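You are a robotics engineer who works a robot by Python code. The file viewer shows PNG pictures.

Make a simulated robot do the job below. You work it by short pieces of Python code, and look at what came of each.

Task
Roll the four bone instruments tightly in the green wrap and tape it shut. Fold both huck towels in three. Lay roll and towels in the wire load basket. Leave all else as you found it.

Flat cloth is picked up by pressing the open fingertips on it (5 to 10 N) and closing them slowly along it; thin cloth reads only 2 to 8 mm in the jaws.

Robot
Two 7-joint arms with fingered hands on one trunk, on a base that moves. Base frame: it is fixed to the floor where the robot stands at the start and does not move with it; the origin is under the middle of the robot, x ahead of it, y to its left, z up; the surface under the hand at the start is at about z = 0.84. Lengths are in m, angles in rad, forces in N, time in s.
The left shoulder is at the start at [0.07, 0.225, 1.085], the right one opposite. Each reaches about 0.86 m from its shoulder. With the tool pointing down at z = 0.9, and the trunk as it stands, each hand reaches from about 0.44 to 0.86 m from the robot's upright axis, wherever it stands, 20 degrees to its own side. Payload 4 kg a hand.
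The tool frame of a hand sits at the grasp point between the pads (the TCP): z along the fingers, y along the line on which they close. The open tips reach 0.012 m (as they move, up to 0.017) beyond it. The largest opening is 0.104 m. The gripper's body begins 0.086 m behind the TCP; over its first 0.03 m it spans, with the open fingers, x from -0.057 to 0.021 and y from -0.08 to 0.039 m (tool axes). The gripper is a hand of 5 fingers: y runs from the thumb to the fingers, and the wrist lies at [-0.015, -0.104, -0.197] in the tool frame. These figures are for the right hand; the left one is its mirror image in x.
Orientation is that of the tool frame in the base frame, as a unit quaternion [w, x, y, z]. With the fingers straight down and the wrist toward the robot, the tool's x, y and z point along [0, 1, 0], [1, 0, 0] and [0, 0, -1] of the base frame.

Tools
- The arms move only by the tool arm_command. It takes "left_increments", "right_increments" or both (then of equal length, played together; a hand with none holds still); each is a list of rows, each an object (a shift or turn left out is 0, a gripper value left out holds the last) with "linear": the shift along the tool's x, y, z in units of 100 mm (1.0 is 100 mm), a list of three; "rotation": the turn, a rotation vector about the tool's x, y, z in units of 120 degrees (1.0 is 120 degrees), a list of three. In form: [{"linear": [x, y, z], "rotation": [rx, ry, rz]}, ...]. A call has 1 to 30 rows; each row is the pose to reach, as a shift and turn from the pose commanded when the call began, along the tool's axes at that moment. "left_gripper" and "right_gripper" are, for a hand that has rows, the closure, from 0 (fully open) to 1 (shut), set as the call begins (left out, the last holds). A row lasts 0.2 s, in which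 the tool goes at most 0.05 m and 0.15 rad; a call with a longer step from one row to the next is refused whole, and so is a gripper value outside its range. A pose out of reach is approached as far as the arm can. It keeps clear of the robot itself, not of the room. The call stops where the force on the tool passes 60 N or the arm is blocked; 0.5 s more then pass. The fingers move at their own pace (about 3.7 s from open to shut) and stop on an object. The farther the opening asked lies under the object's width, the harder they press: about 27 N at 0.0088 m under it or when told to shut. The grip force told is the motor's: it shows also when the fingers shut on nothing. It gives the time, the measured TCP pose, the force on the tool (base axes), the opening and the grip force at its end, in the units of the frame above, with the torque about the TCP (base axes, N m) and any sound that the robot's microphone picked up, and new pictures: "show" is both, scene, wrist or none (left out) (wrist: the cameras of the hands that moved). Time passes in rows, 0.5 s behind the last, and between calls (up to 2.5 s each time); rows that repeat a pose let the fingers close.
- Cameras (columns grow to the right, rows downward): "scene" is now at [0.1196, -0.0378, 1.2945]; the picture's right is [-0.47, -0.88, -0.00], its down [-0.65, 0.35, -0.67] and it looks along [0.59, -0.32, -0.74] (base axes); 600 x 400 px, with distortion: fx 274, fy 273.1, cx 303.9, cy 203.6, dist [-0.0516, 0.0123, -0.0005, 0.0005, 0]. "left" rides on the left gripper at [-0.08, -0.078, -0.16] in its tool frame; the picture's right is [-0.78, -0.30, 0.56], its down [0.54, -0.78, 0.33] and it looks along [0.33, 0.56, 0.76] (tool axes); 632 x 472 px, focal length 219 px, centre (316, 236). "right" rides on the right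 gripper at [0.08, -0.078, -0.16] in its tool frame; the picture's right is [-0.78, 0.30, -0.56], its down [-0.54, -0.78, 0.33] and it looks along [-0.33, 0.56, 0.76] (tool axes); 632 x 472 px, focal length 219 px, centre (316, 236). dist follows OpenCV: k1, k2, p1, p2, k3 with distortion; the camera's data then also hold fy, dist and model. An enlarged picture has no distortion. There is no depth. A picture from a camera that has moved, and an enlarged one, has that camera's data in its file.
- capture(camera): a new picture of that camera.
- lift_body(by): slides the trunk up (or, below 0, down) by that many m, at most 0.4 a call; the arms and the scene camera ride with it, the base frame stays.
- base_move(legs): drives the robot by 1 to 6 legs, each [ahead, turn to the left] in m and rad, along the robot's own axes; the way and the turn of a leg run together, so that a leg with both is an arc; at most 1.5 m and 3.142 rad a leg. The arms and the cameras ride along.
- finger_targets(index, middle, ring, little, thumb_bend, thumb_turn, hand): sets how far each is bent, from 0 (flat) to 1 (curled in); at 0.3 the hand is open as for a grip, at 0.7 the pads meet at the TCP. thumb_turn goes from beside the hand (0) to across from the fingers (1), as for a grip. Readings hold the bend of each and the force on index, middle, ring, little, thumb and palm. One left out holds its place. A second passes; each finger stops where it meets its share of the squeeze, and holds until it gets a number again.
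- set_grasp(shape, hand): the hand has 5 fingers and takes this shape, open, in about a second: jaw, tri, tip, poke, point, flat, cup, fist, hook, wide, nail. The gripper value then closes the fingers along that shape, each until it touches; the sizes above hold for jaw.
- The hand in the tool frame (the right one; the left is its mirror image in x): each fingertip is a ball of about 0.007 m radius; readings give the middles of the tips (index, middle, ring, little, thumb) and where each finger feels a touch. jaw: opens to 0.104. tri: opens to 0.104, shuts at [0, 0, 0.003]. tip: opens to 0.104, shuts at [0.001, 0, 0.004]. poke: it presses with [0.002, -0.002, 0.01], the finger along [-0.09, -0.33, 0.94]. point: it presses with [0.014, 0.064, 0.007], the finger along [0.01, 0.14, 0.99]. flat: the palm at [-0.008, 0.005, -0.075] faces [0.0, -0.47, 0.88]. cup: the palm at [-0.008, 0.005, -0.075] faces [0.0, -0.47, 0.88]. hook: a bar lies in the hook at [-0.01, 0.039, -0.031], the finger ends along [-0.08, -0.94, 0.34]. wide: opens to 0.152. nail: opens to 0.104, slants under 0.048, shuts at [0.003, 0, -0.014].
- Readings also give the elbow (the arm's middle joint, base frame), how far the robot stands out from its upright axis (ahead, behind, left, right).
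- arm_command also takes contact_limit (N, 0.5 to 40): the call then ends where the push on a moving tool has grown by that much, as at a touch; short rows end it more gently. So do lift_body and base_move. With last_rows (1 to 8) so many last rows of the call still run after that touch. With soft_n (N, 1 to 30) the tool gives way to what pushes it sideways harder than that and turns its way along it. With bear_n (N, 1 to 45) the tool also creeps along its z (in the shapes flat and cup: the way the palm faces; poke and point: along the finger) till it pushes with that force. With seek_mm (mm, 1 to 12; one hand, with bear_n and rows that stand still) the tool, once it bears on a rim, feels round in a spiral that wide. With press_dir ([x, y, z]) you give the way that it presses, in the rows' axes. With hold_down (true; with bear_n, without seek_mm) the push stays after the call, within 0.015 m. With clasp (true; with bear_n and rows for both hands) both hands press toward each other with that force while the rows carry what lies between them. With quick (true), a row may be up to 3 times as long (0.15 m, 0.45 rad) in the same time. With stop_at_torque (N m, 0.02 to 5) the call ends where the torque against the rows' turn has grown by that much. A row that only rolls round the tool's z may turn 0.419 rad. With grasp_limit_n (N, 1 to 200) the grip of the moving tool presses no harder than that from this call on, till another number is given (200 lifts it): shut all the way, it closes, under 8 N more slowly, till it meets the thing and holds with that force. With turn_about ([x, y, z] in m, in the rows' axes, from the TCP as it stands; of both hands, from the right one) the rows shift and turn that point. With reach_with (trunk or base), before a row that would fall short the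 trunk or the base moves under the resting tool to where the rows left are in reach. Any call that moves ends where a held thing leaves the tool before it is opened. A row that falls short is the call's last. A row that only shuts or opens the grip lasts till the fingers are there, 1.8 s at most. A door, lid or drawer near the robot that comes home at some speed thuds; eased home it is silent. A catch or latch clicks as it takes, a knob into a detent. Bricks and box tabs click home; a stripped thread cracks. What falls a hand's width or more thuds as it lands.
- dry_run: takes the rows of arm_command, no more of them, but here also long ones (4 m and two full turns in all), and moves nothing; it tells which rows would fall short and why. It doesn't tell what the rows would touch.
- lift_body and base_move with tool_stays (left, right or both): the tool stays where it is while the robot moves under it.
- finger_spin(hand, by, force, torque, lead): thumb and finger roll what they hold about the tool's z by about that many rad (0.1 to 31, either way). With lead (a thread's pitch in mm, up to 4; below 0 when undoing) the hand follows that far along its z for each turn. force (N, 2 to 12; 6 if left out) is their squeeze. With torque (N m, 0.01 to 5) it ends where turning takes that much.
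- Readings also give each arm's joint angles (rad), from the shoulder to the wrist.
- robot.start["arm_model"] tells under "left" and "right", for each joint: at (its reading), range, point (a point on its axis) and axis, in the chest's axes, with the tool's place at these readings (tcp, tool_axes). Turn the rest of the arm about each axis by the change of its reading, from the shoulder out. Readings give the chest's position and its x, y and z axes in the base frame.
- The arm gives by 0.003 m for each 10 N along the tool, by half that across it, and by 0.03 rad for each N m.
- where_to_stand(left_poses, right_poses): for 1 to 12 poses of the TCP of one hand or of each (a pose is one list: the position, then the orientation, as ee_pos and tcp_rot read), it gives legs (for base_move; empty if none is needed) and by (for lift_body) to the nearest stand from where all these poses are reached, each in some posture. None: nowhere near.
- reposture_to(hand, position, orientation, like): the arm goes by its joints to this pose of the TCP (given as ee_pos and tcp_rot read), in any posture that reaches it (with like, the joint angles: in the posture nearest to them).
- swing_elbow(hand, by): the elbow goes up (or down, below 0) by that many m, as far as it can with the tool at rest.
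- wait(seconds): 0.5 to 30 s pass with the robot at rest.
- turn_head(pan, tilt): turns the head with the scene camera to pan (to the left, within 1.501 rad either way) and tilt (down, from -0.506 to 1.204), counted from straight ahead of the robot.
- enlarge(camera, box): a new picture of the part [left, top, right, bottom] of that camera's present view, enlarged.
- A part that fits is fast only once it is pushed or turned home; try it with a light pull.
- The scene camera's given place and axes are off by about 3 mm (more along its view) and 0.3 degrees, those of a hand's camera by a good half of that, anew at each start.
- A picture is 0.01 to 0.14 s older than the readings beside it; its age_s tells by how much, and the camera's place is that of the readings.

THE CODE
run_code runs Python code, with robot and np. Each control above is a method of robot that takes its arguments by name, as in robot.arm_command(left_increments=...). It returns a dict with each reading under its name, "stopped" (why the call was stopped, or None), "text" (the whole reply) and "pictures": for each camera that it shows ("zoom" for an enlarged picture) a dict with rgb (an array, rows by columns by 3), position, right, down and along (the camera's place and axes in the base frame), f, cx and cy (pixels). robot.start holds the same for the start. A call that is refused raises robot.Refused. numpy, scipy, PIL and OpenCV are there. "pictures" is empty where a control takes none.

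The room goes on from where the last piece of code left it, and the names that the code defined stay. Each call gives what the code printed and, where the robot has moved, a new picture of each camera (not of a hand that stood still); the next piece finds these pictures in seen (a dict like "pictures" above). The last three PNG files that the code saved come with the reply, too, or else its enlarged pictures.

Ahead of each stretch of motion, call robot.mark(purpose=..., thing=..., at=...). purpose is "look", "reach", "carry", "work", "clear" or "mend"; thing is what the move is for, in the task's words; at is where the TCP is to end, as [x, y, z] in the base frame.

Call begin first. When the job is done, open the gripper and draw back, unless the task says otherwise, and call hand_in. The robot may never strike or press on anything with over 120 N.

Request:
begin()

```text
The code runs in /workdir/runs/start0.
time: 0.0
left_ee_pos: [0.6096, -0.0387, 1.1576]
left_tcp_rot: [0.0, 0.706, 0.708, 0.0]
left_contact_force: [0.0, 0.0, 0.0]
left_moment: [0.0, 0.0, 0.0]
left_grip_width: 0.1036
left_gripper_force: 0.0
left_shape: jaw
left_bend: [0.3, 0.3, 0.3, 0.3, 0.3, 0.97]
left_finger forces: [0.0, 0.0, 0.0, 0.1, 0.0, 0.1]
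left_fingertips: [[-0.006, 0.0582, 0.0026], [0.0116, 0.0595, 0.004], [0.028, 0.0593, -0.0003], [0.0431, 0.0565, -0.0189], [0.0, -0.059, 0.0017]]
left_joint angles: [1.943, 0.04, -1.234, 1.082, 1.173, -1.717, 0.967]
left_elbow: [0.375, 0.219, 1.211]
right_ee_pos: [0.344, -0.5242, 1.1011]
right_tcp_rot: [0.0, 0.707, 0.707, 0.0]
right_contact_force: [0.0, 0.0, 0.0]
right_moment: [0.0, 0.0, 0.0]
right_grip_width: 0.1036
right_gripper_force: 0.0
right_shape: jaw
right_bend: [0.3, 0.3, 0.3, 0.3, 0.3, 0.97]
right_finger forces: [0.0, 0.0, 0.1, 0.0, 0.0, 0.1]
right_fingertips: [[0.0059, 0.0576, 0.0036], [-0.0111, 0.0594, 0.0038], [-0.028, 0.0597, -0.0002], [-0.0429, 0.057, -0.0189], [-0.0001, -0.0591, 0.0023]]
right_joint angles: [-0.915, 1.391, 1.777, 1.855, 1.632, -1.778, 0.112]
right_elbow: [0.036, -0.553, 1.064]
trunk travel left (down, up): [-0.58, 0.36]
robot x, y, heading: [0.0028, 0.0024, -0.0]
stands out: [0.69, 0.27, 0.31, 0.61]
chest position: [0.0002, -0.0002, 1.0845]
chest axes: [[1.0, 0.0, -0.0001], [0.0, 1.0, 0.0002], [0.0001, -0.0002, 1.0]]
head pan, tilt: [-0.494, 0.836]
at 0 s; pictures: scene, right, left
```

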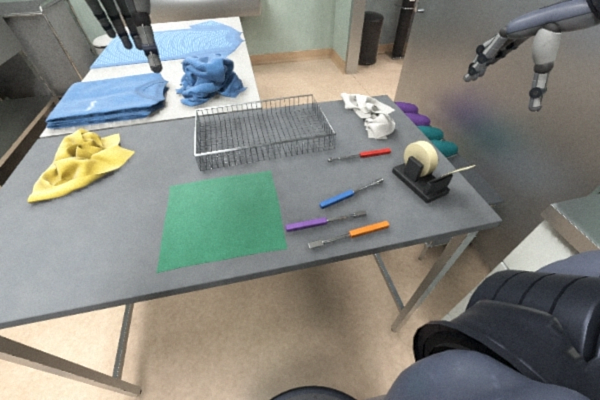

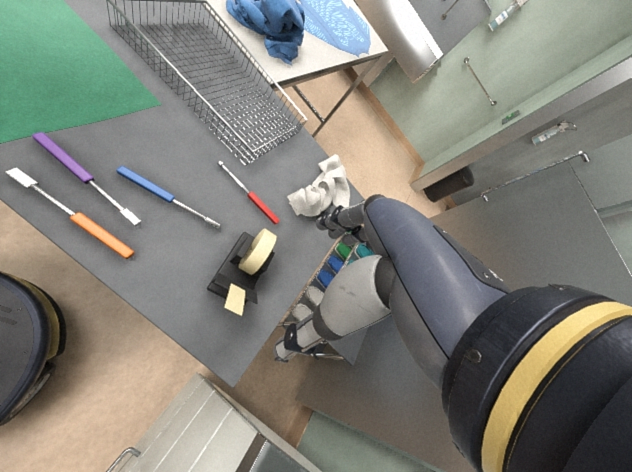

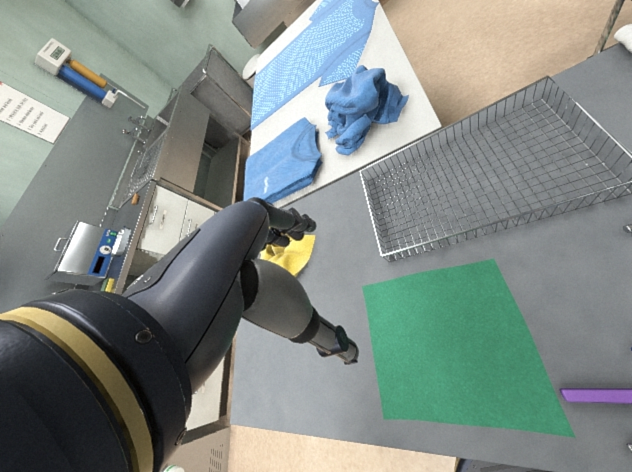

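```python
print(robot.start.keys())
for k,v in robot.start['pictures'].items():
    print(k, {a:(b if a!='rgb' else b.shape) for a,b in v.items()})
print(robot.start['arm_model'])
r=robot.enlarge(camera='scene', box=[0,0,300,200])
r=robot.enlarge(camera='scene', box=[280,70,520,270])
r=robot.enlarge(camera='scene', box=[130,130,400,310])
```

```text
dict_keys(['stopped', 'text', 'time', 'left_ee_pos', 'left_tcp_rot', 'left_contact_force', 'left_moment', 'left_grip_width', 'left_gripper_force', 'left_shape', 'left_bend', 'left_finger forces', 'left_fingertips', 'left_joint angles', 'left_elbow', 'right_ee_pos', 'right_tcp_rot', 'right_contact_force', 'right_moment', 'right_grip_width', 'right_gripper_force', 'right_shape', 'right_bend', 'right_finger forces', 'right_fingertips', 'right_joint angles', 'right_elbow', 'trunk travel left (down, up)', 'robot x, y, heading', 'stands out', 'chest position', 'chest axes', 'head pan, tilt', 'pictures', 'arm_model'])
scene {'position': array([ 0.1196, -0.0378,  1.2945]), 'right': array([-4.748e-01, -8.801e-01, -1.000e-04]), 'down': array([-0.6527,  0.3522, -0.6708]), 'along': array([ 0.5904, -0.3184, -0.7417]), 'f': 274.0, 'cx': 303.9, 'cy': 203.6, 'fy': 273.1, 'dist': array([-0.0516,  0.0123, -0.0005,  0.0005,  0.    ]), 'model': 'radial', 'age_s': 0.025, 'rgb': (400, 600, 3)}
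right {'position': array([ 0.2666, -0.4443,  1.2618]), 'right': array([ 0.2951, -0.7767,  0.5565]), 'down': array([-0.7755, -0.5349, -0.3353]), 'along': array([ 0.5581, -0.3326, -0.7602]), 'f': 219.2, 'cx': 316.0, 'cy': 236.0, 'age_s': 0.036, 'rgb': (472, 632, 3)}
left {'position': array([ 0.5321, -0.1189,  1.3172]), 'right': array([-0.2944, -0.7761, -0.5576]), 'down': array([-0.7774,  0.5338, -0.3327]), 'along': array([ 0.5559,  0.3356, -0.7605]), 'f': 219.2, 'cx': 316.0, 'cy': 236.0, 'age_s': 0.03, 'rgb': (472, 632, 3)}
{'left': {'at': [1.9429, 0.03979, -1.23465, 1.08141, 1.17373, -1.71653, 0.96709], 'range': [[-1.15192, 2.96706], [-0.40143, 2.56563], [-2.56563, 2.56563], [0.03491, 2.51327], [-2.86234, 2.86234], [-2.00713, 2.00713], [-3.00197, 3.00197]], 'point': [[0.0698, 0.1552, 0.0], [0.0698, 0.2252, 0.0], [0.162, 0.2292, 0.036], [0.3753, 0.2195, 0.1264], [0.4285, 0.1483, 0.1749], [0.5049, -0.0232, 0.2706], [0.5379, -0.0232, 0.2267]], 'axis': [[0.0, -1.0, 0.0002], [-0.3637, 0.0002, 0.9315], [-0.9308, -0.0398, -0.3635], [0.3556, -0.3299, -0.8745], [-0.3624, 0.8138, -0.4543], [-0.657, -0.5688, -0.4948], [-0.6014, -0.0004, 0.7989]], 'slides': [False, False, False, False, False, False, False], 'tcp': [0.6092, -0.0382, 0.0733], 'tool_axes': [[-0.0013, 1.0, -0.0005], [1.0, 0.0013, -0.0005], [-0.0005, -0.0005, -1.0]]}, 'right': {'at': [-0.91403, 1.39173, 1.77675, 1.85616, 1.63118, -1.77814, 0.11222], 'range': [[-1.15192, 2.96706], [-0.40143, 2.56563], [-2.56563, 2.56563], [0.03491, 2.51327], [-2.86234, 2.86234], [-2.00713, 2.00713], [-3.00197, 3.00197]], 'point': [[0.0698, -0.1548, 0.0001], [0.0698, -0.2248, 0.0001], [0.0559, -0.3222, -0.0106], [0.036, -0.553, -0.0207], [0.1016, -0.5619, 0.0559], [0.239, -0.5388, 0.2141], [0.2721, -0.5388, 0.1702]], 'axis': [[0.0, -1.0, 0.0002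], [-0.6107, 0.0002, 0.7918], [-0.1411, -0.984, -0.1086], [-0.7572, 0.0366, 0.6522], [0.6517, 0.1098, 0.7505], [0.0897, -0.9937, 0.0675], [0.6027, 0.0002, -0.7979]], 'slides': [False, False, False, False, False, False, False], 'tcp': [0.3436, -0.5238, 0.017], 'tool_axes': [[-0.0004, 1.0, 0.0], [1.0, 0.0004, 0.0012], [0.0012, 0.0, -1.0]]}}
at 0 s; pictures: 002_zoom.png, 003_zoom.png, 004_zoom.png
```

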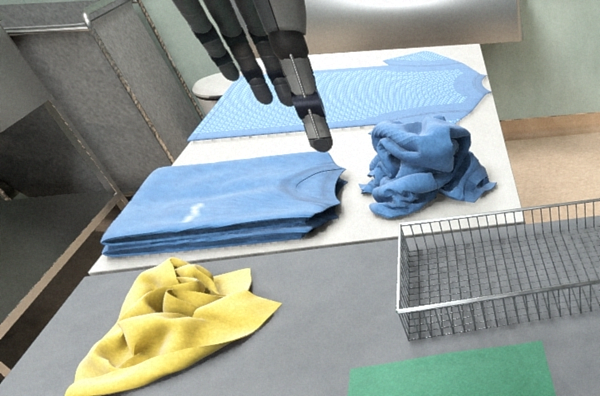

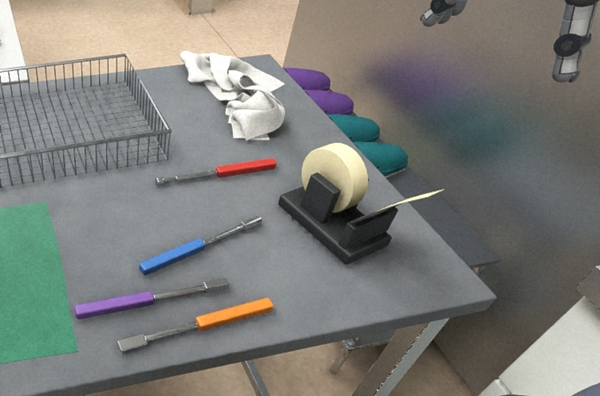

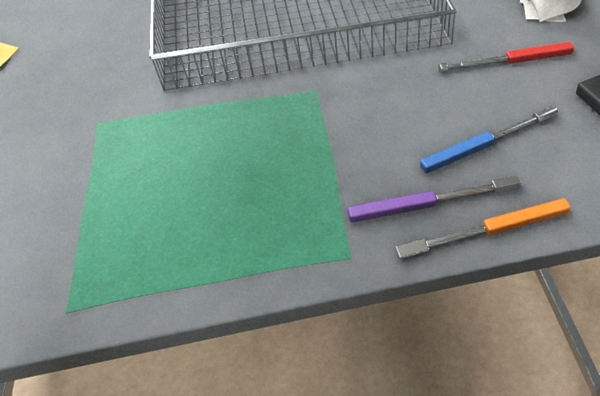

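```python
import cv2, os
from PIL import Image
from scipy.spatial.transform import Rotation as R, Slerp
np.set_printoptions(precision=4, suppress=True, linewidth=160)
def proj(c,P):
    P=np.asarray(P,float); d=P-np.asarray(c['position'])
    x=d@np.asarray(c['right']); y=d@np.asarray(c['down']); z=d@np.asarray(c['along'])
    z=np.where(z<1e-3,1e-3,z)
    x=x/z;y=y/z
    if 'dist' in c and c['dist'] is not None:
        k1,k2,p1,p2,k3=c['dist']; r2=np.minimum(x*x+y*y,4)
        f=1+k1*r2+k2*r2**2+k3*r2**3
        x,y=x*f+2*p1*x*y+p2*(r2+2*x*x), y*f+p1*(r2+2*y*y)+2*p2*x*y
    return np.stack([c['f']*x+c['cx'], c.get('fy',c['f'])*y+c['cy']],-1)
def ray(c,u,v):
    x=(u-c['cx'])/c['f']; y=(v-c['cy'])/c.get('fy',c['f'])
    if 'dist' in c and c['dist'] is not None:
        p=cv2.undistortPoints(np.array([[[x,y]]],float),np.eye(3),np.array(c['dist'],float))
        x,y=p[0,0]
    d=x*np.asarray(c['right'])+y*np.asarray(c['down'])+np.asarray(c['along'])
    return d/np.linalg.norm(d)
def hit(c,u,v,z=0.84):
    d=ray(c,u,v); p=np.asarray(c['position']); return p+d*(z-p[2])/d[2]
def tri(*obs):
    A=np.zeros((3,3));b=np.zeros(3)
    for c,u,v in obs:
        d=ray(c,u,v);M=np.eye(3)-np.outer(d,d);A+=M;b+=M@np.asarray(c['position'])
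    P=np.linalg.solve(A,b)
    return P,[float(np.linalg.norm(np.cross(ray(c,u,v),P-np.asarray(c['position'])))) for c,u,v in obs]
def top(c,xr,yr,z=0.84,res=0.001,name=None,grid=0.05):
    xs=np.arange(xr[1],xr[0],-res); ys=np.arange(yr[1],yr[0],-res)
    X,Y=np.meshgrid(xs,ys,indexing='ij')
    uv=proj(c,np.stack([X,Y,np.full_like(X,z)],-1)).astype(np.float32)
    im=cv2.remap(np.ascontiguousarray(c['rgb']),uv[...,0],uv[...,1],cv2.INTER_CUBIC)
    if grid:
        ov=im.copy()
        for x in np.arange(np.ceil(xr[0]/grid)*grid,xr[1],grid):
            r=int(round((xr[1]-x)/res)); cv2.line(ov,(0,r),(im.shape[1],r),(255,255,255),1)
        for y in np.arange(np.ceil(yr[0]/grid)*grid,yr[1],grid):
            q=int(round((yr[1]-y)/res)); cv2.line(ov,(q,0),(q,im.shape[0]),(255,255,255),1)
        im=cv2.addWeighted(ov,0.25,im,0.75,0)
        for x in np.arange(np.ceil(xr[0]/grid)*grid,xr[1],grid):
            r=int(round((xr[1]-x)/res)); cv2.putText(im,'%.2f'%x,(2,r-2),cv2.FONT_HERSHEY_SIMPLEX,0.38,(255,0,0),1)
        for y in np.arange(np.ceil(yr[0]/grid)*grid,yr[1],grid):
            q=int(round((yr[1]-y)/res)); cv2.putText(im,'%.2f'%y,(q-14,im.shape[0]-4),cv2.FONT_HERSHEY_SIMPLEX,0.38,(255,0,0),1)
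    if name: Image.fromarray(im).save(name)
    return im
S0=robot.start['pictures']
top(S0['scene'],(0.15,1.05),(-0.75,0.65),name='t_scene.png',res=0.00125,grid=0.1)
top(S0['left'],(0.15,1.05),(-0.75,0.65),name='t_left.png',res=0.00125,grid=0.1)
top(S0['right'],(0.15,1.05),(-0.75,0.65),name='t_right.png',res=0.00125,grid=0.1)
print(tri((S0['scene'],171,186),(S0['left'],363,285)))
print(tri((S0['scene'],272,171),(S0['left'],495,260),(S0['right'],160,104)))
print(tri((S0['scene'],158,271),(S0['left'],384,418)))
print(tri((S0['scene'],287,250),(S0['left'],573,436)))
```

```text
(array([0.693 , 0.0247, 0.8336]), [0.0025031747104284218, 0.002503174710428474])
(array([ 0.6176, -0.2108,  0.8454]), [0.005500579995002764, 0.0020872556327815755, 0.003909298218764939])
(array([0.4607, 0.0885, 0.8425]), [0.0034495389507888333, 0.0034495389507888823])
(array([ 0.3921, -0.1452,  0.8364]), [0.001861196494034567, 0.001861196494034542])
at 0 s; pictures: t_scene.png, t_left.png, t_right.png
```

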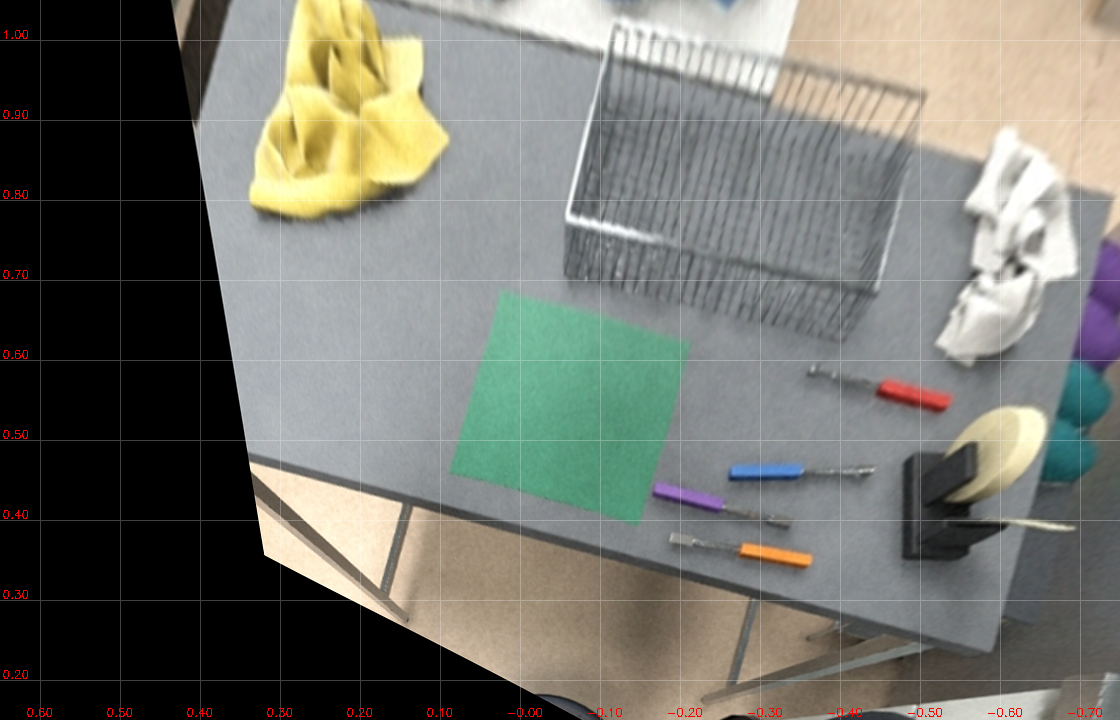

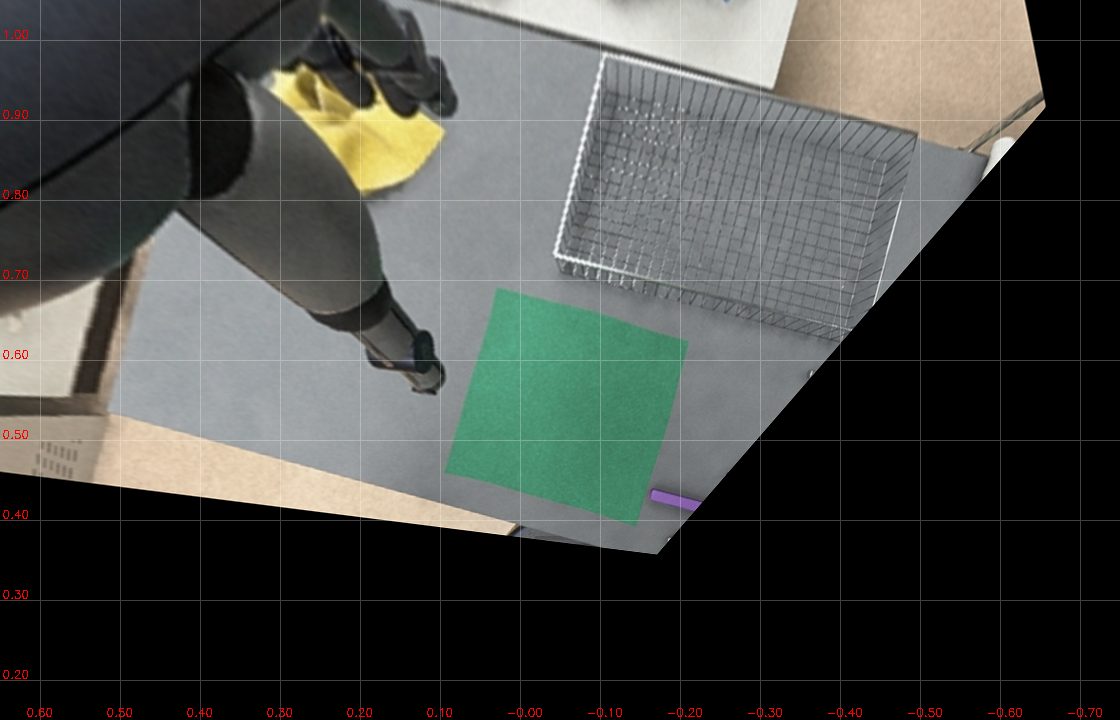

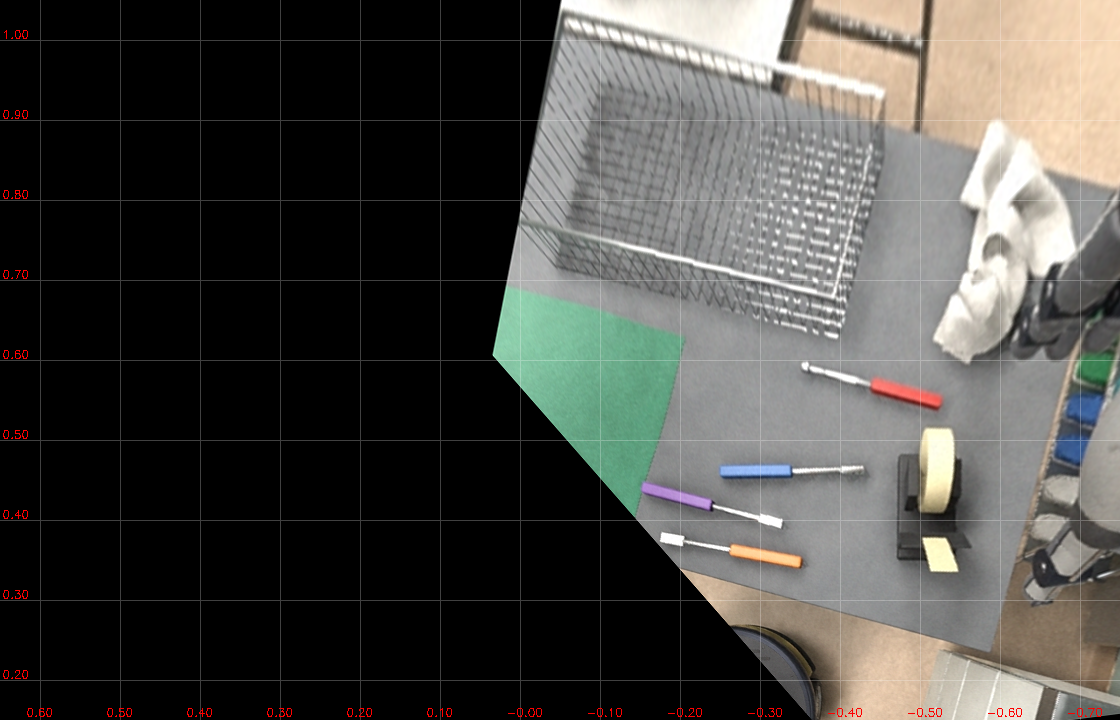

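```python
Z={}
Z['tape_s']=robot.enlarge(camera='scene', box=[380,130,490,210])['pictures']['zoom']
Z['tape_r']=robot.enlarge(camera='right', box=[185,220,305,325])['pictures']['zoom']
Z['ins_r']=robot.enlarge(camera='right', box=[0,110,290,280])['pictures']['zoom']
```

```text
at 0 s; pictures: 005_zoom.png, 006_zoom.png, 007_zoom.png
```

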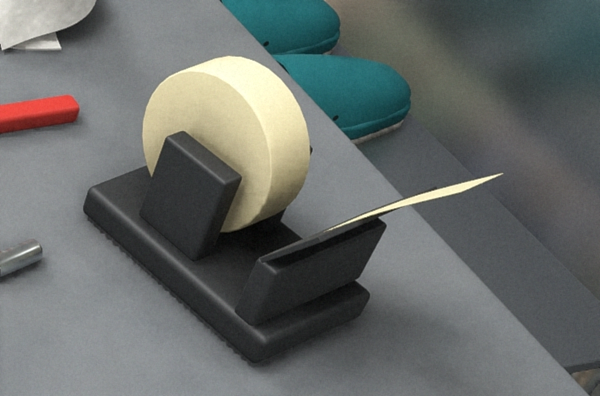

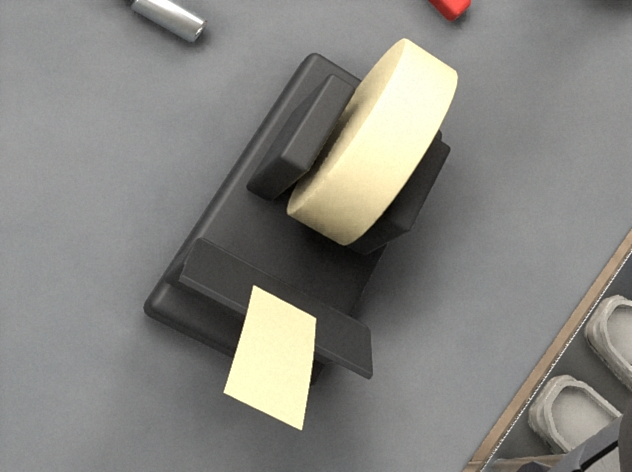

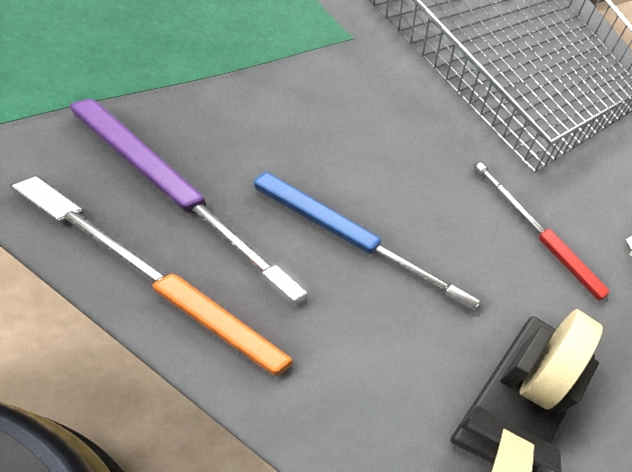

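```python
Z['y_s']=robot.enlarge(camera='scene', box=[15,115,150,210])['pictures']['zoom']
Z['w_s']=robot.enlarge(camera='scene', box=[325,83,415,146])['pictures']['zoom']
Z['w_r']=robot.enlarge(camera='right', box=[270,145,375,225])['pictures']['zoom']
```

```text
at 0 s; pictures: 008_zoom.png, 009_zoom.png, 010_zoom.png
```

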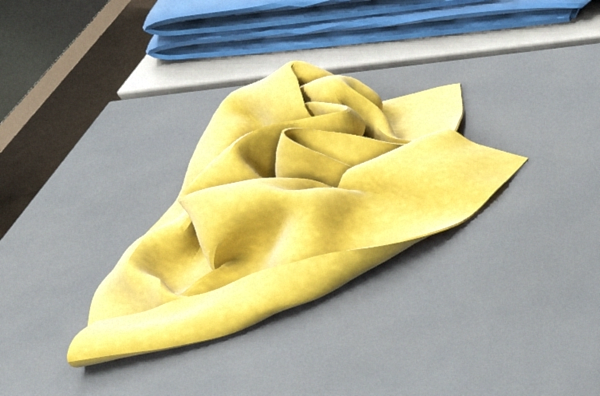

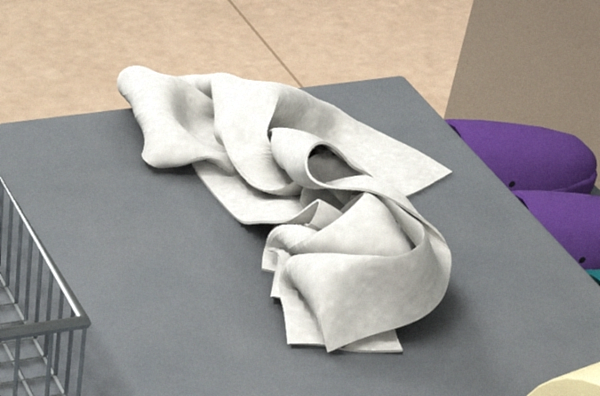

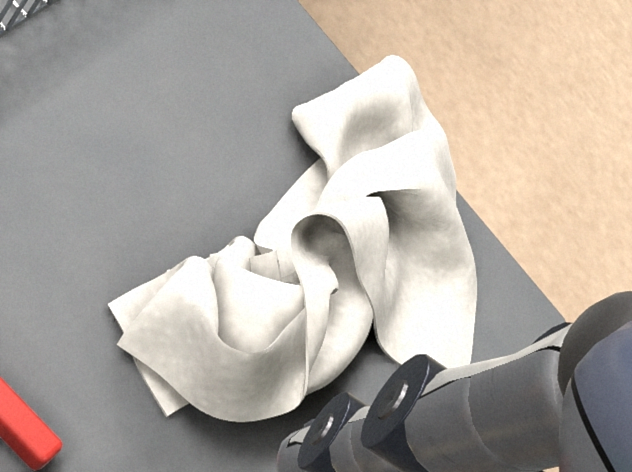

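```python
ts,tr=Z['tape_s'],Z['tape_r']
print('tip right',tri((ts,503,174),(tr,303,430)))
print('tip left',tri((ts,440,188),(tr,224,392)))
print('tip left b',tri((ts,470,180),(tr,224,392)))
print('post nl top',tri((ts,272,268),(tr,181,276)))
print('post nr top',tri((ts,386,222),(tr,372,378)))
print('base nl',tri((ts,250,345),(tr,146,308)))
Z['ins_s']=robot.enlarge(camera='scene', box=[275,165,410,255])['pictures']['zoom']
Z['ins_r2']=robot.enlarge(camera='right', box=[0,125,160,265])['pictures']['zoom']
Z['ins_r3']=robot.enlarge(camera='right', box=[110,150,290,240])['pictures']['zoom']
```

```text
tip right (array([ 0.3158, -0.5188,  0.9619]), [0.00042052593538141196, 0.00042052593538151995])
tip left (array([ 0.3195, -0.4933,  0.9601]), [0.0028724266307859733, 0.002872426630785974])
tip left b (array([ 0.3146, -0.4927,  0.9702]), [0.0005321310916418965, 0.0005321310916417496])
post nl top (array([ 0.3571, -0.4724,  0.8953]), [0.0023041735887876433, 0.0023041735887877773])
post nr top (array([ 0.3582, -0.5509,  0.8871]), [0.003582046259764909, 0.0035820462597648955])
base nl (array([ 0.3508, -0.4713,  0.8532]), [0.0016043545563539422, 0.0016043545563540664])
at 0 s; pictures: 011_zoom.png, 012_zoom.png, 013_zoom.png
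```

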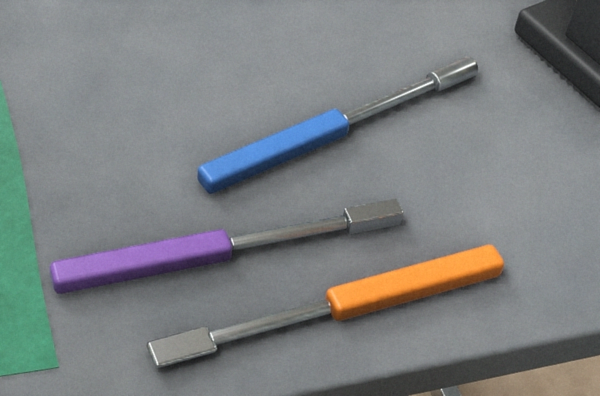

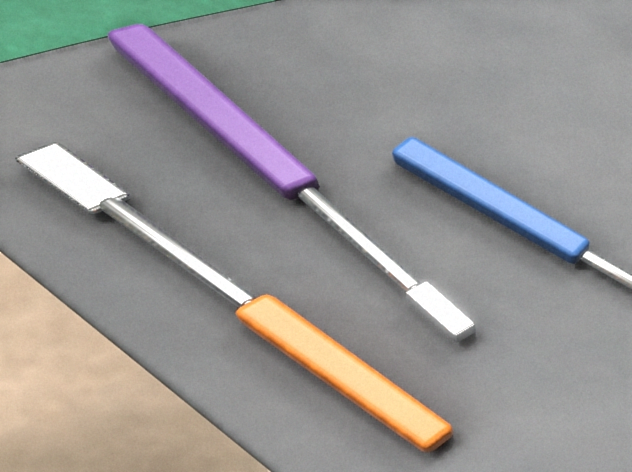

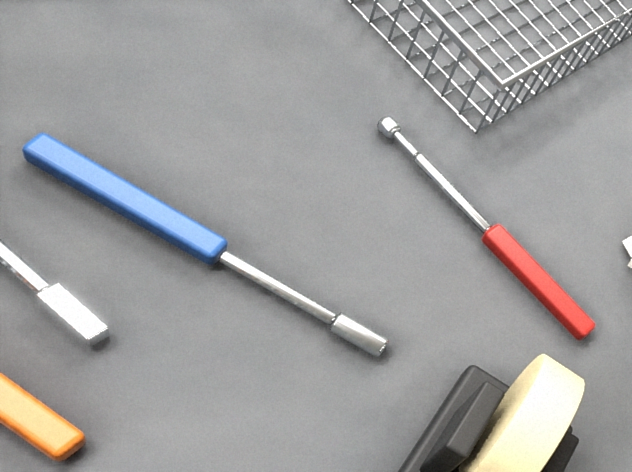

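```python
a,b,c3=Z['ins_s'],Z['ins_r2'],Z['ins_r3']
print('purple butt',tri((a,54,272),(b,127,29)), 'neck',tri((a,230,240),(b,298,185)),'tip',tri((a,401,208),(b,466,328)))
print('orange butt',tri((a,498,255),(b,437,437)), 'neck',tri((a,334,297),(b,252,303)),'tip',tri((a,153,353),(b,37,151)))
print('blue butt',tri((a,204,171),(c3,36,143)), 'neck',tri((a,342,117),(c3,217,248)),'tip',tri((a,476,65),(c3,382,347)))
for nm,pp in dict(red_butt=(586,329),red_neck=(492,232),red_tip=(385,123)).items(): print(nm,hit(c3,*pp,z=0.85))
# table frame
TH=np.radians(-15.2)
U=np.array([np.cos(TH),np.sin(TH),0]);V=np.array([-np.sin(TH),np.cos(TH),0]);W=np.array([0,0,1.])
def T2B(u,v,z): return u*U+v*V+z*W
def B2T(p): p=np.asarray(p); return np.array([p@U,p@V,p[2]])
for p in [(171,186),(272,171),(158,271),(287,250),(501,222),(388,95),(0,325)]:
    print(p,B2T(hit(S0['scene'],*p)))
for p in [(363,285),(495,260),(384,418),(573,436),(231,425),(458,457)]:
    print(p,B2T(hit(S0['left'],*p)))
print('basket top corners')
print(B2T(tri((S0['scene'],194,154),(S0['left'],382,254))[0]))
print(B2T(tri((S0['scene'],196,110),(S0['left'],360,171))[0]))
print(B2T(tri((S0['scene'],311,96),(S0['left'],549,76),(S0['right'],306,119))[0]))
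print(B2T(tri((S0['scene'],335,133),(S0['right'],255,157))[0]))
AM=robot.start['arm_model']
def fk(side,q):
    m=AM[side]; Rm=np.eye(3); t=np.zeros(3); pts=[]
    for i in range(7):
        ax=np.array(m['axis'][i],float); ax/=np.linalg.norm(ax); p=np.array(m['point'][i])
        pts.append(Rm@p+t)
        Ri=R.from_rotvec(ax*(q[i]-m['at'][i])).as_matrix()
        t=t+Rm@(p-Ri@p); Rm=Rm@Ri
    return Rm@np.array(m['tcp'])+t, Rm@np.array(m['tool_axes']).T, np.array(pts)
from scipy.optimize import least_squares
def ik(side,p,Rt,q0,wreg=0.01):
    rg=np.array(AM[side]['range'])
    def f(q):
        pp,RR,_=fk(side,q)
        return np.r_[(pp-p)*5,R.from_matrix(RR.T@Rt).as_rotvec(),wreg*(q-q0)]
    s=least_squares(f,np.clip(q0,rg[:,0]+0.031,rg[:,1]-0.031),bounds=(rg[:,0]+0.03,rg[:,1]-0.03))
    e=f(s.x); return s.x,np.linalg.norm(e[:3])/5,np.linalg.norm(e[3:6])
print(fk('right',AM['right']['at']))
```

```text
purple butt (array([ 0.4335, -0.165 ,  0.8544]), [0.002660940917350919, 0.0026609409173508403]) neck (array([ 0.4107, -0.2467,  0.8543]), [0.0023933992019547455, 0.0023933992019548244]) tip (array([ 0.3902, -0.3315,  0.8519]), [0.002873149402056846, 0.0028731494020567527])
orange butt (array([ 0.3432, -0.3534,  0.8528]), [0.0016542279820284513, 0.001654227982028474]) neck (array([ 0.3587, -0.2707,  0.8546]), [0.0015305715365090218, 0.0015305715365091252]) tip (array([ 0.374 , -0.1848,  0.8512]), [0.0020275364290537772, 0.0020275364290539377])
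blue butt (array([ 0.4539, -0.2589,  0.8534]), [0.0013711093857189467, 0.0013711093857189357]) neck (array([ 0.4541, -0.3419,  0.8529]), [0.002493143394638482, 0.002493143394638461]) tip (array([ 0.4541, -0.4307,  0.851 ]), [0.0029287235644928807, 0.0029287235644928637])
red_butt [ 0.5405 -0.5223  0.85  ]
red_neck [ 0.5618 -0.4426  0.85  ]
red_tip [ 0.5836 -0.3579  0.85  ]
(171, 186) [0.6541 0.1999 0.84  ]
(272, 171) [ 0.6517 -0.0457  0.84  ]
(158, 271) [0.4224 0.2036 0.84  ]
(287, 250) [ 0.4144 -0.0389  0.84  ]
(501, 222) [ 0.3765 -0.4999  0.84  ]
(388, 95) [ 0.9663 -0.5085  0.84  ]
(0, 325) [0.3748 0.454  0.84  ]
(363, 285) [0.6608 0.2058 0.84  ]
(495, 260) [ 0.6533 -0.0404  0.84  ]
(384, 418) [0.4201 0.2109 0.84  ]
(573, 436) [ 0.4174 -0.0349  0.84  ]
(231, 425) [0.3794 0.6324 0.84  ]
(458, 457) [0.3805 0.1061 0.84  ]
basket top corners
[0.7023 0.1346 0.888 ]
[0.9388 0.1424 0.8789]
[ 0.9305 -0.2158  0.892 ]
[ 0.7144 -0.2281  0.8824]
(array([ 0.3436, -0.5238,  0.017 ]), array([[-0.0004,  1.    ,  0.0012],
       [ 1.    ,  0.0004,  0.    ],
       [ 0.    ,  0.0012, -1.    ]]), array([[ 0.0698, -0.1548,  0.0001],
       [ 0.0698, -0.2248,  0.0001],
       [ 0.0559, -0.3222, -0.0106],
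       [ 0.036 , -0.553 , -0.0207],
       [ 0.1016, -0.5619,  0.0559],
       [ 0.239 , -0.5388,  0.2141],
       [ 0.2721, -0.5388,  0.1702]]))
at 0 s; pictures: none, as the robot has not moved
```

```python
ST={'r':robot.start}
def upd(r):
    if 'left_ee_pos' in r: ST['r']=r
    return r
def pose(side):
    r=ST['r']; q=r[side+'_tcp_rot']
    return np.array(r[side+'_ee_pos'],float), R.from_quat([q[1],q[2],q[3],q[0]])
def brief(r,sides=('left','right')):
    print('t',r.get('time'),'stopped',r['stopped'])
    for s in sides:
        print(' ',s,'T',B2T(r[s+'_ee_pos']),'F',r[s+'_contact_force'],'w',r[s+'_grip_width'],'g',r[s+'_gripper_force'],'ff',r[s+'_finger forces'],'q',r[s+'_joint angles'])
robot.mark(purpose='reach',thing='bone instruments',at=[0.34,-0.45,1.25])
r=upd(robot.lift_body(by=0.15)); brief(r)
r=upd(robot.base_move(legs=[[0,-0.265]])); print(r['text'])
r=upd(robot.turn_head(pan=-0.1,tilt=0.95)); print(r['text'])
```

```text
t 2.3 stopped None
  left T [0.5993 0.1223 1.3066] F [-2.1, 1.2, 0.9] w 0.1036 g 0.1 ff [0.0, 0.0, 0.1, 0.0, 0.1, 0.0] q [1.943, 0.04, -1.236, 1.08, 1.175, -1.716, 0.967]
  right T [ 0.4702 -0.4159  1.2499] F [-1.1, -1.2, -0.8] w 0.1036 g 0.1 ff [0.0, 0.1, 0.0, 0.0, 0.0, 0.0] q [-0.915, 1.391, 1.775, 1.857, 1.63, -1.775, 0.112]
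time: 4.1
left_ee_pos: [0.5773, -0.1985, 1.3078]
left_tcp_rot: [0.0, 0.794, 0.607, 0.0]
left_contact_force: [-1.7, 0.4, -0.4]
left_moment: [-0.06, -0.3, 0.16]
left_grip_width: 0.1036
left_gripper_force: 0.1
left_shape: jaw
left_bend: [0.3, 0.3, 0.3, 0.3, 0.3, 0.97]
left_finger forces: [0.0, 0.1, 0.0, 0.1, 0.0, 0.1]
left_fingertips: [[-0.006, 0.0582, 0.0026], [0.0116, 0.0595, 0.004], [0.028, 0.0593, -0.0003], [0.0431, 0.0565, -0.0189], [0.0, -0.059, 0.0017]]
left_joint angles: [1.943, 0.04, -1.234, 1.08, 1.175, -1.716, 0.967]
left_elbow: [0.42, 0.113, 1.361]
right_ee_pos: [0.1932, -0.5975, 1.2509]
right_tcp_rot: [0.0, 0.795, 0.607, 0.001]
right_contact_force: [-1.4, 2.0, -1.3]
right_moment: [-0.36, -0.45, -0.3]
right_grip_width: 0.1036
right_gripper_force: 0.0
right_shape: jaw
right_bend: [0.3, 0.3, 0.3, 0.3, 0.3, 0.97]
right_finger forces: [0.0, 0.0, 0.1, 0.0, 0.0, 0.0]
right_fingertips: [[0.0059, 0.0576, 0.0036], [-0.0111, 0.0594, 0.0038], [-0.028, 0.0597, -0.0002], [-0.0429, 0.057, -0.0189], [-0.0001, -0.0591, 0.0023]]
right_joint angles: [-0.913, 1.393, 1.775, 1.854, 1.63, -1.778, 0.11]
right_elbow: [-0.111, -0.543, 1.214]
trunk travel left (down, up): [-0.73, 0.21]
robot x, y, heading: [-0.0006, 0.0019, -0.265]
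stands out: [0.68, 0.27, 0.31, 0.61]
chest position: [-0.0004, -0.0008, 1.2345]
chest axes: [[0.9646, -0.2636, 0.0002], [0.2636, 0.9646, 0.0007], [-0.0004, -0.0006, 1.0]]
head pan, tilt: [-0.494, 0.836]
time: 5.3
left_ee_pos: [0.5778, -0.1982, 1.3077]
left_tcp_rot: [-0.001, 0.794, 0.607, -0.001]
left_contact_force: [-1.7, 0.2, 0.0]
left_moment: [0.04, -0.25, 0.21]
left_grip_width: 0.1036
left_gripper_force: 0.1
left_shape: jaw
left_bend: [0.3, 0.3, 0.3, 0.3, 0.3, 0.97]
left_finger forces: [0.1, 0.1, 0.0, 0.0, 0.0, 0.0]
left_fingertips: [[-0.006, 0.0582, 0.0026], [0.0116, 0.0595, 0.004], [0.028, 0.0593, -0.0003], [0.0431, 0.0565, -0.0189], [0.0, -0.059, 0.0017]]
left_joint angles: [1.943, 0.04, -1.236, 1.08, 1.175, -1.717, 0.967]
left_elbow: [0.42, 0.112, 1.361]
right_ee_pos: [0.1936, -0.5971, 1.2511]
right_tcp_rot: [0.0, 0.795, 0.607, 0.0]
right_contact_force: [-0.8, 1.2, -2.0]
right_moment: [-0.19, -0.43, -0.27]
right_grip_width: 0.1036
right_gripper_force: 0.1
right_shape: jaw
right_bend: [0.3, 0.3, 0.3, 0.3, 0.3, 0.97]
right_finger forces: [0.1, 0.1, 0.0, 0.0, 0.1, 0.1]
right_fingertips: [[0.0059, 0.0576, 0.0036], [-0.0111, 0.0594, 0.0038], [-0.028, 0.0597, -0.0002], [-0.0429, 0.057, -0.0189], [-0.0001, -0.0591, 0.0023]]
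right_joint angles: [-0.913, 1.393, 1.775, 1.854, 1.63, -1.778, 0.11]
right_elbow: [-0.111, -0.543, 1.214]
trunk travel left (down, up): [-0.73, 0.21]
robot x, y, heading: [-0.0006, 0.0019, -0.265]
stands out: [0.69, 0.27, 0.31, 0.61]
chest position: [0.0001, -0.0004, 1.2345]
chest axes: [[0.9646, -0.2638, -0.0002], [0.2638, 0.9646, 0.0003], [0.0001, -0.0003, 1.0]]
head pan, tilt: [-0.101, 0.948]
at 5 s; pictures: scene, right, left
```

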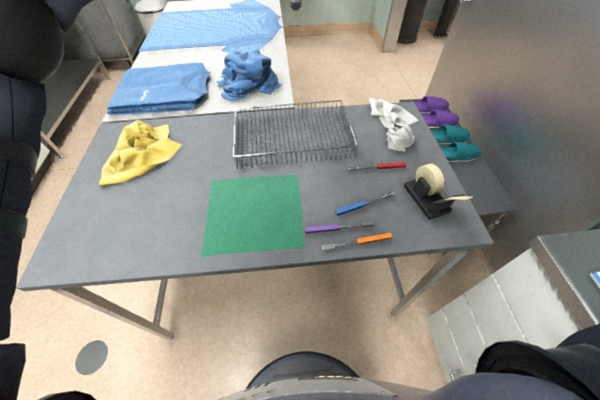

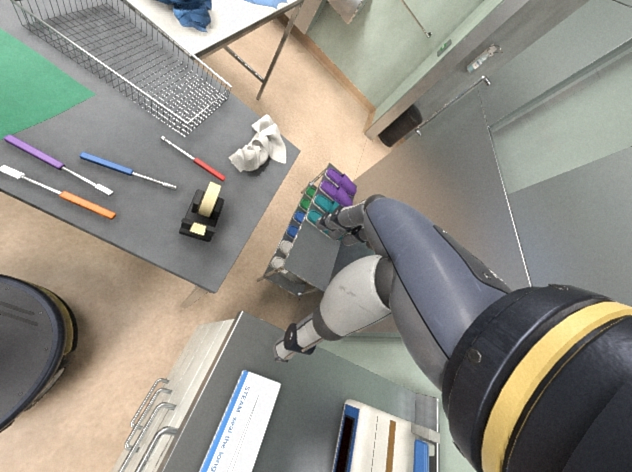

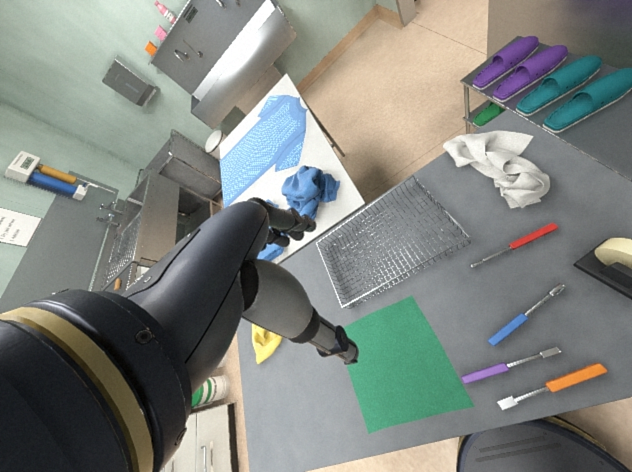

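```python
def topT(c,ur,vr,z=0.84,res=0.001,name=None,grid=0.05):
    c2=dict(c)
    for k in ('position','right','down','along'): c2[k]=B2T(c[k])
    return top(c2,ur,vr,z,res,name,grid)
def hitT(c,u,v,z=0.84): return B2T(hit(c,u,v,z))
def triT(*o):
    P,e=tri(*o); return B2T(P),np.round(e,4)
def projT(c,P): P=np.asarray(P,float); return proj(c,P[...,0:1]*U+P[...,1:2]*V+P[...,2:3]*W)
CAM={}
def zoomT(cam,ur,vr,z=0.85,c=None,pad=4):
    c=c or robot.capture(camera=cam)['pictures'][cam]
    pts=projT(c,[[u,v,z] for u in ur for v in vr]); H,Wd=c['rgb'].shape[:2]
    box=[max(0,int(pts[:,0].min()-pad)),max(0,int(pts[:,1].min()-pad)),min(Wd,int(pts[:,0].max()+pad)),min(H,int(pts[:,1].max()+pad))]
    return robot.enlarge(camera=cam,box=box)['pictures']['zoom']
ims=[]
for cam in ('scene','left','right'):
    z=zoomT(cam,(0.40,0.70),(-0.40,-0.02)); Z['i_'+cam]=z
    topT(z,(0.39,0.71),(-0.41,0.0),z=0.85,res=0.0005,name='i_%s.png'%cam,grid=0.02)
COL={'purple':(125,145),'orange':(8,22),'blue':(100,115),'red':(172,6)}
def handle(c,col,ur,vr,z=0.848,res=0.0005):
    im=topT(c,ur,vr,z=z,res=res,grid=None); hsv=cv2.cvtColor(im,cv2.COLOR_RGB2HSV)
    lo,hi=COL[col]; h=hsv[...,0]
    m=((h>=lo)&(h<=hi) if lo<hi else (h>=lo)|(h<=hi))&(hsv[...,1]>85)&(hsv[...,2]>50)
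    n,lab,st,ce=cv2.connectedComponentsWithStats(m.astype(np.uint8))
    if n<2: return None
    k=1+np.argmax(st[1:,4]); ii,jj=np.nonzero(lab==k)
    P=np.c_[ur[1]-ii*res,vr[1]-jj*res]; m0=P.mean(0); w,e=np.linalg.eigh(np.cov(P.T)); d=e[:,1]*np.sign(e[1,1])
    return m0,np.degrees(np.arctan2(d[0],d[1])),np.sqrt(12*w)
for col in COL:
    for cam in ('scene','left','right'): print(col,cam,handle(Z['i_'+cam],col,(0.39,0.70),(-0.40,0.0)))
```

```text
purple scene (array([ 0.4619, -0.0892]), np.float64(-0.8078307267871845), array([0.0167, 0.0858]))
purple left (array([ 0.4624, -0.0918]), np.float64(-0.8129344324516871), array([0.0148, 0.0814]))
purple right (array([ 0.4618, -0.0833]), np.float64(-1.5026055190688528), array([0.009 , 0.0976]))
orange scene (array([ 0.4208, -0.211 ]), np.float64(-5.275865515350844), array([0.0178, 0.0879]))
orange left (array([ 0.4205, -0.2089]), np.float64(-4.687141874986547), array([0.0156, 0.0883]))
orange right (array([ 0.4238, -0.2065]), np.float64(-4.337026909908843), array([0.0167, 0.0899]))
blue scene (array([ 0.5165, -0.1726]), np.float64(-16.53389646821576), array([0.0179, 0.088 ]))
blue left (array([ 0.5172, -0.1708]), np.float64(-15.877071908052697), array([0.0147, 0.0876]))
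blue right (array([ 0.5209, -0.1673]), np.float64(-15.546310608410653), array([0.0176, 0.0876]))
red scene (array([ 0.6545, -0.3236]), np.float64(-1.2181954002323327), array([0.0213, 0.0878]))
red left (array([ 0.656 , -0.3229]), np.float64(-0.17398677283796246), array([0.0154, 0.0884]))
red right (array([ 0.6608, -0.3202]), np.float64(0.18722359328089477), array([0.0198, 0.0883]))
at 5 s; pictures: i_scene.png, i_left.png, i_right.png
```

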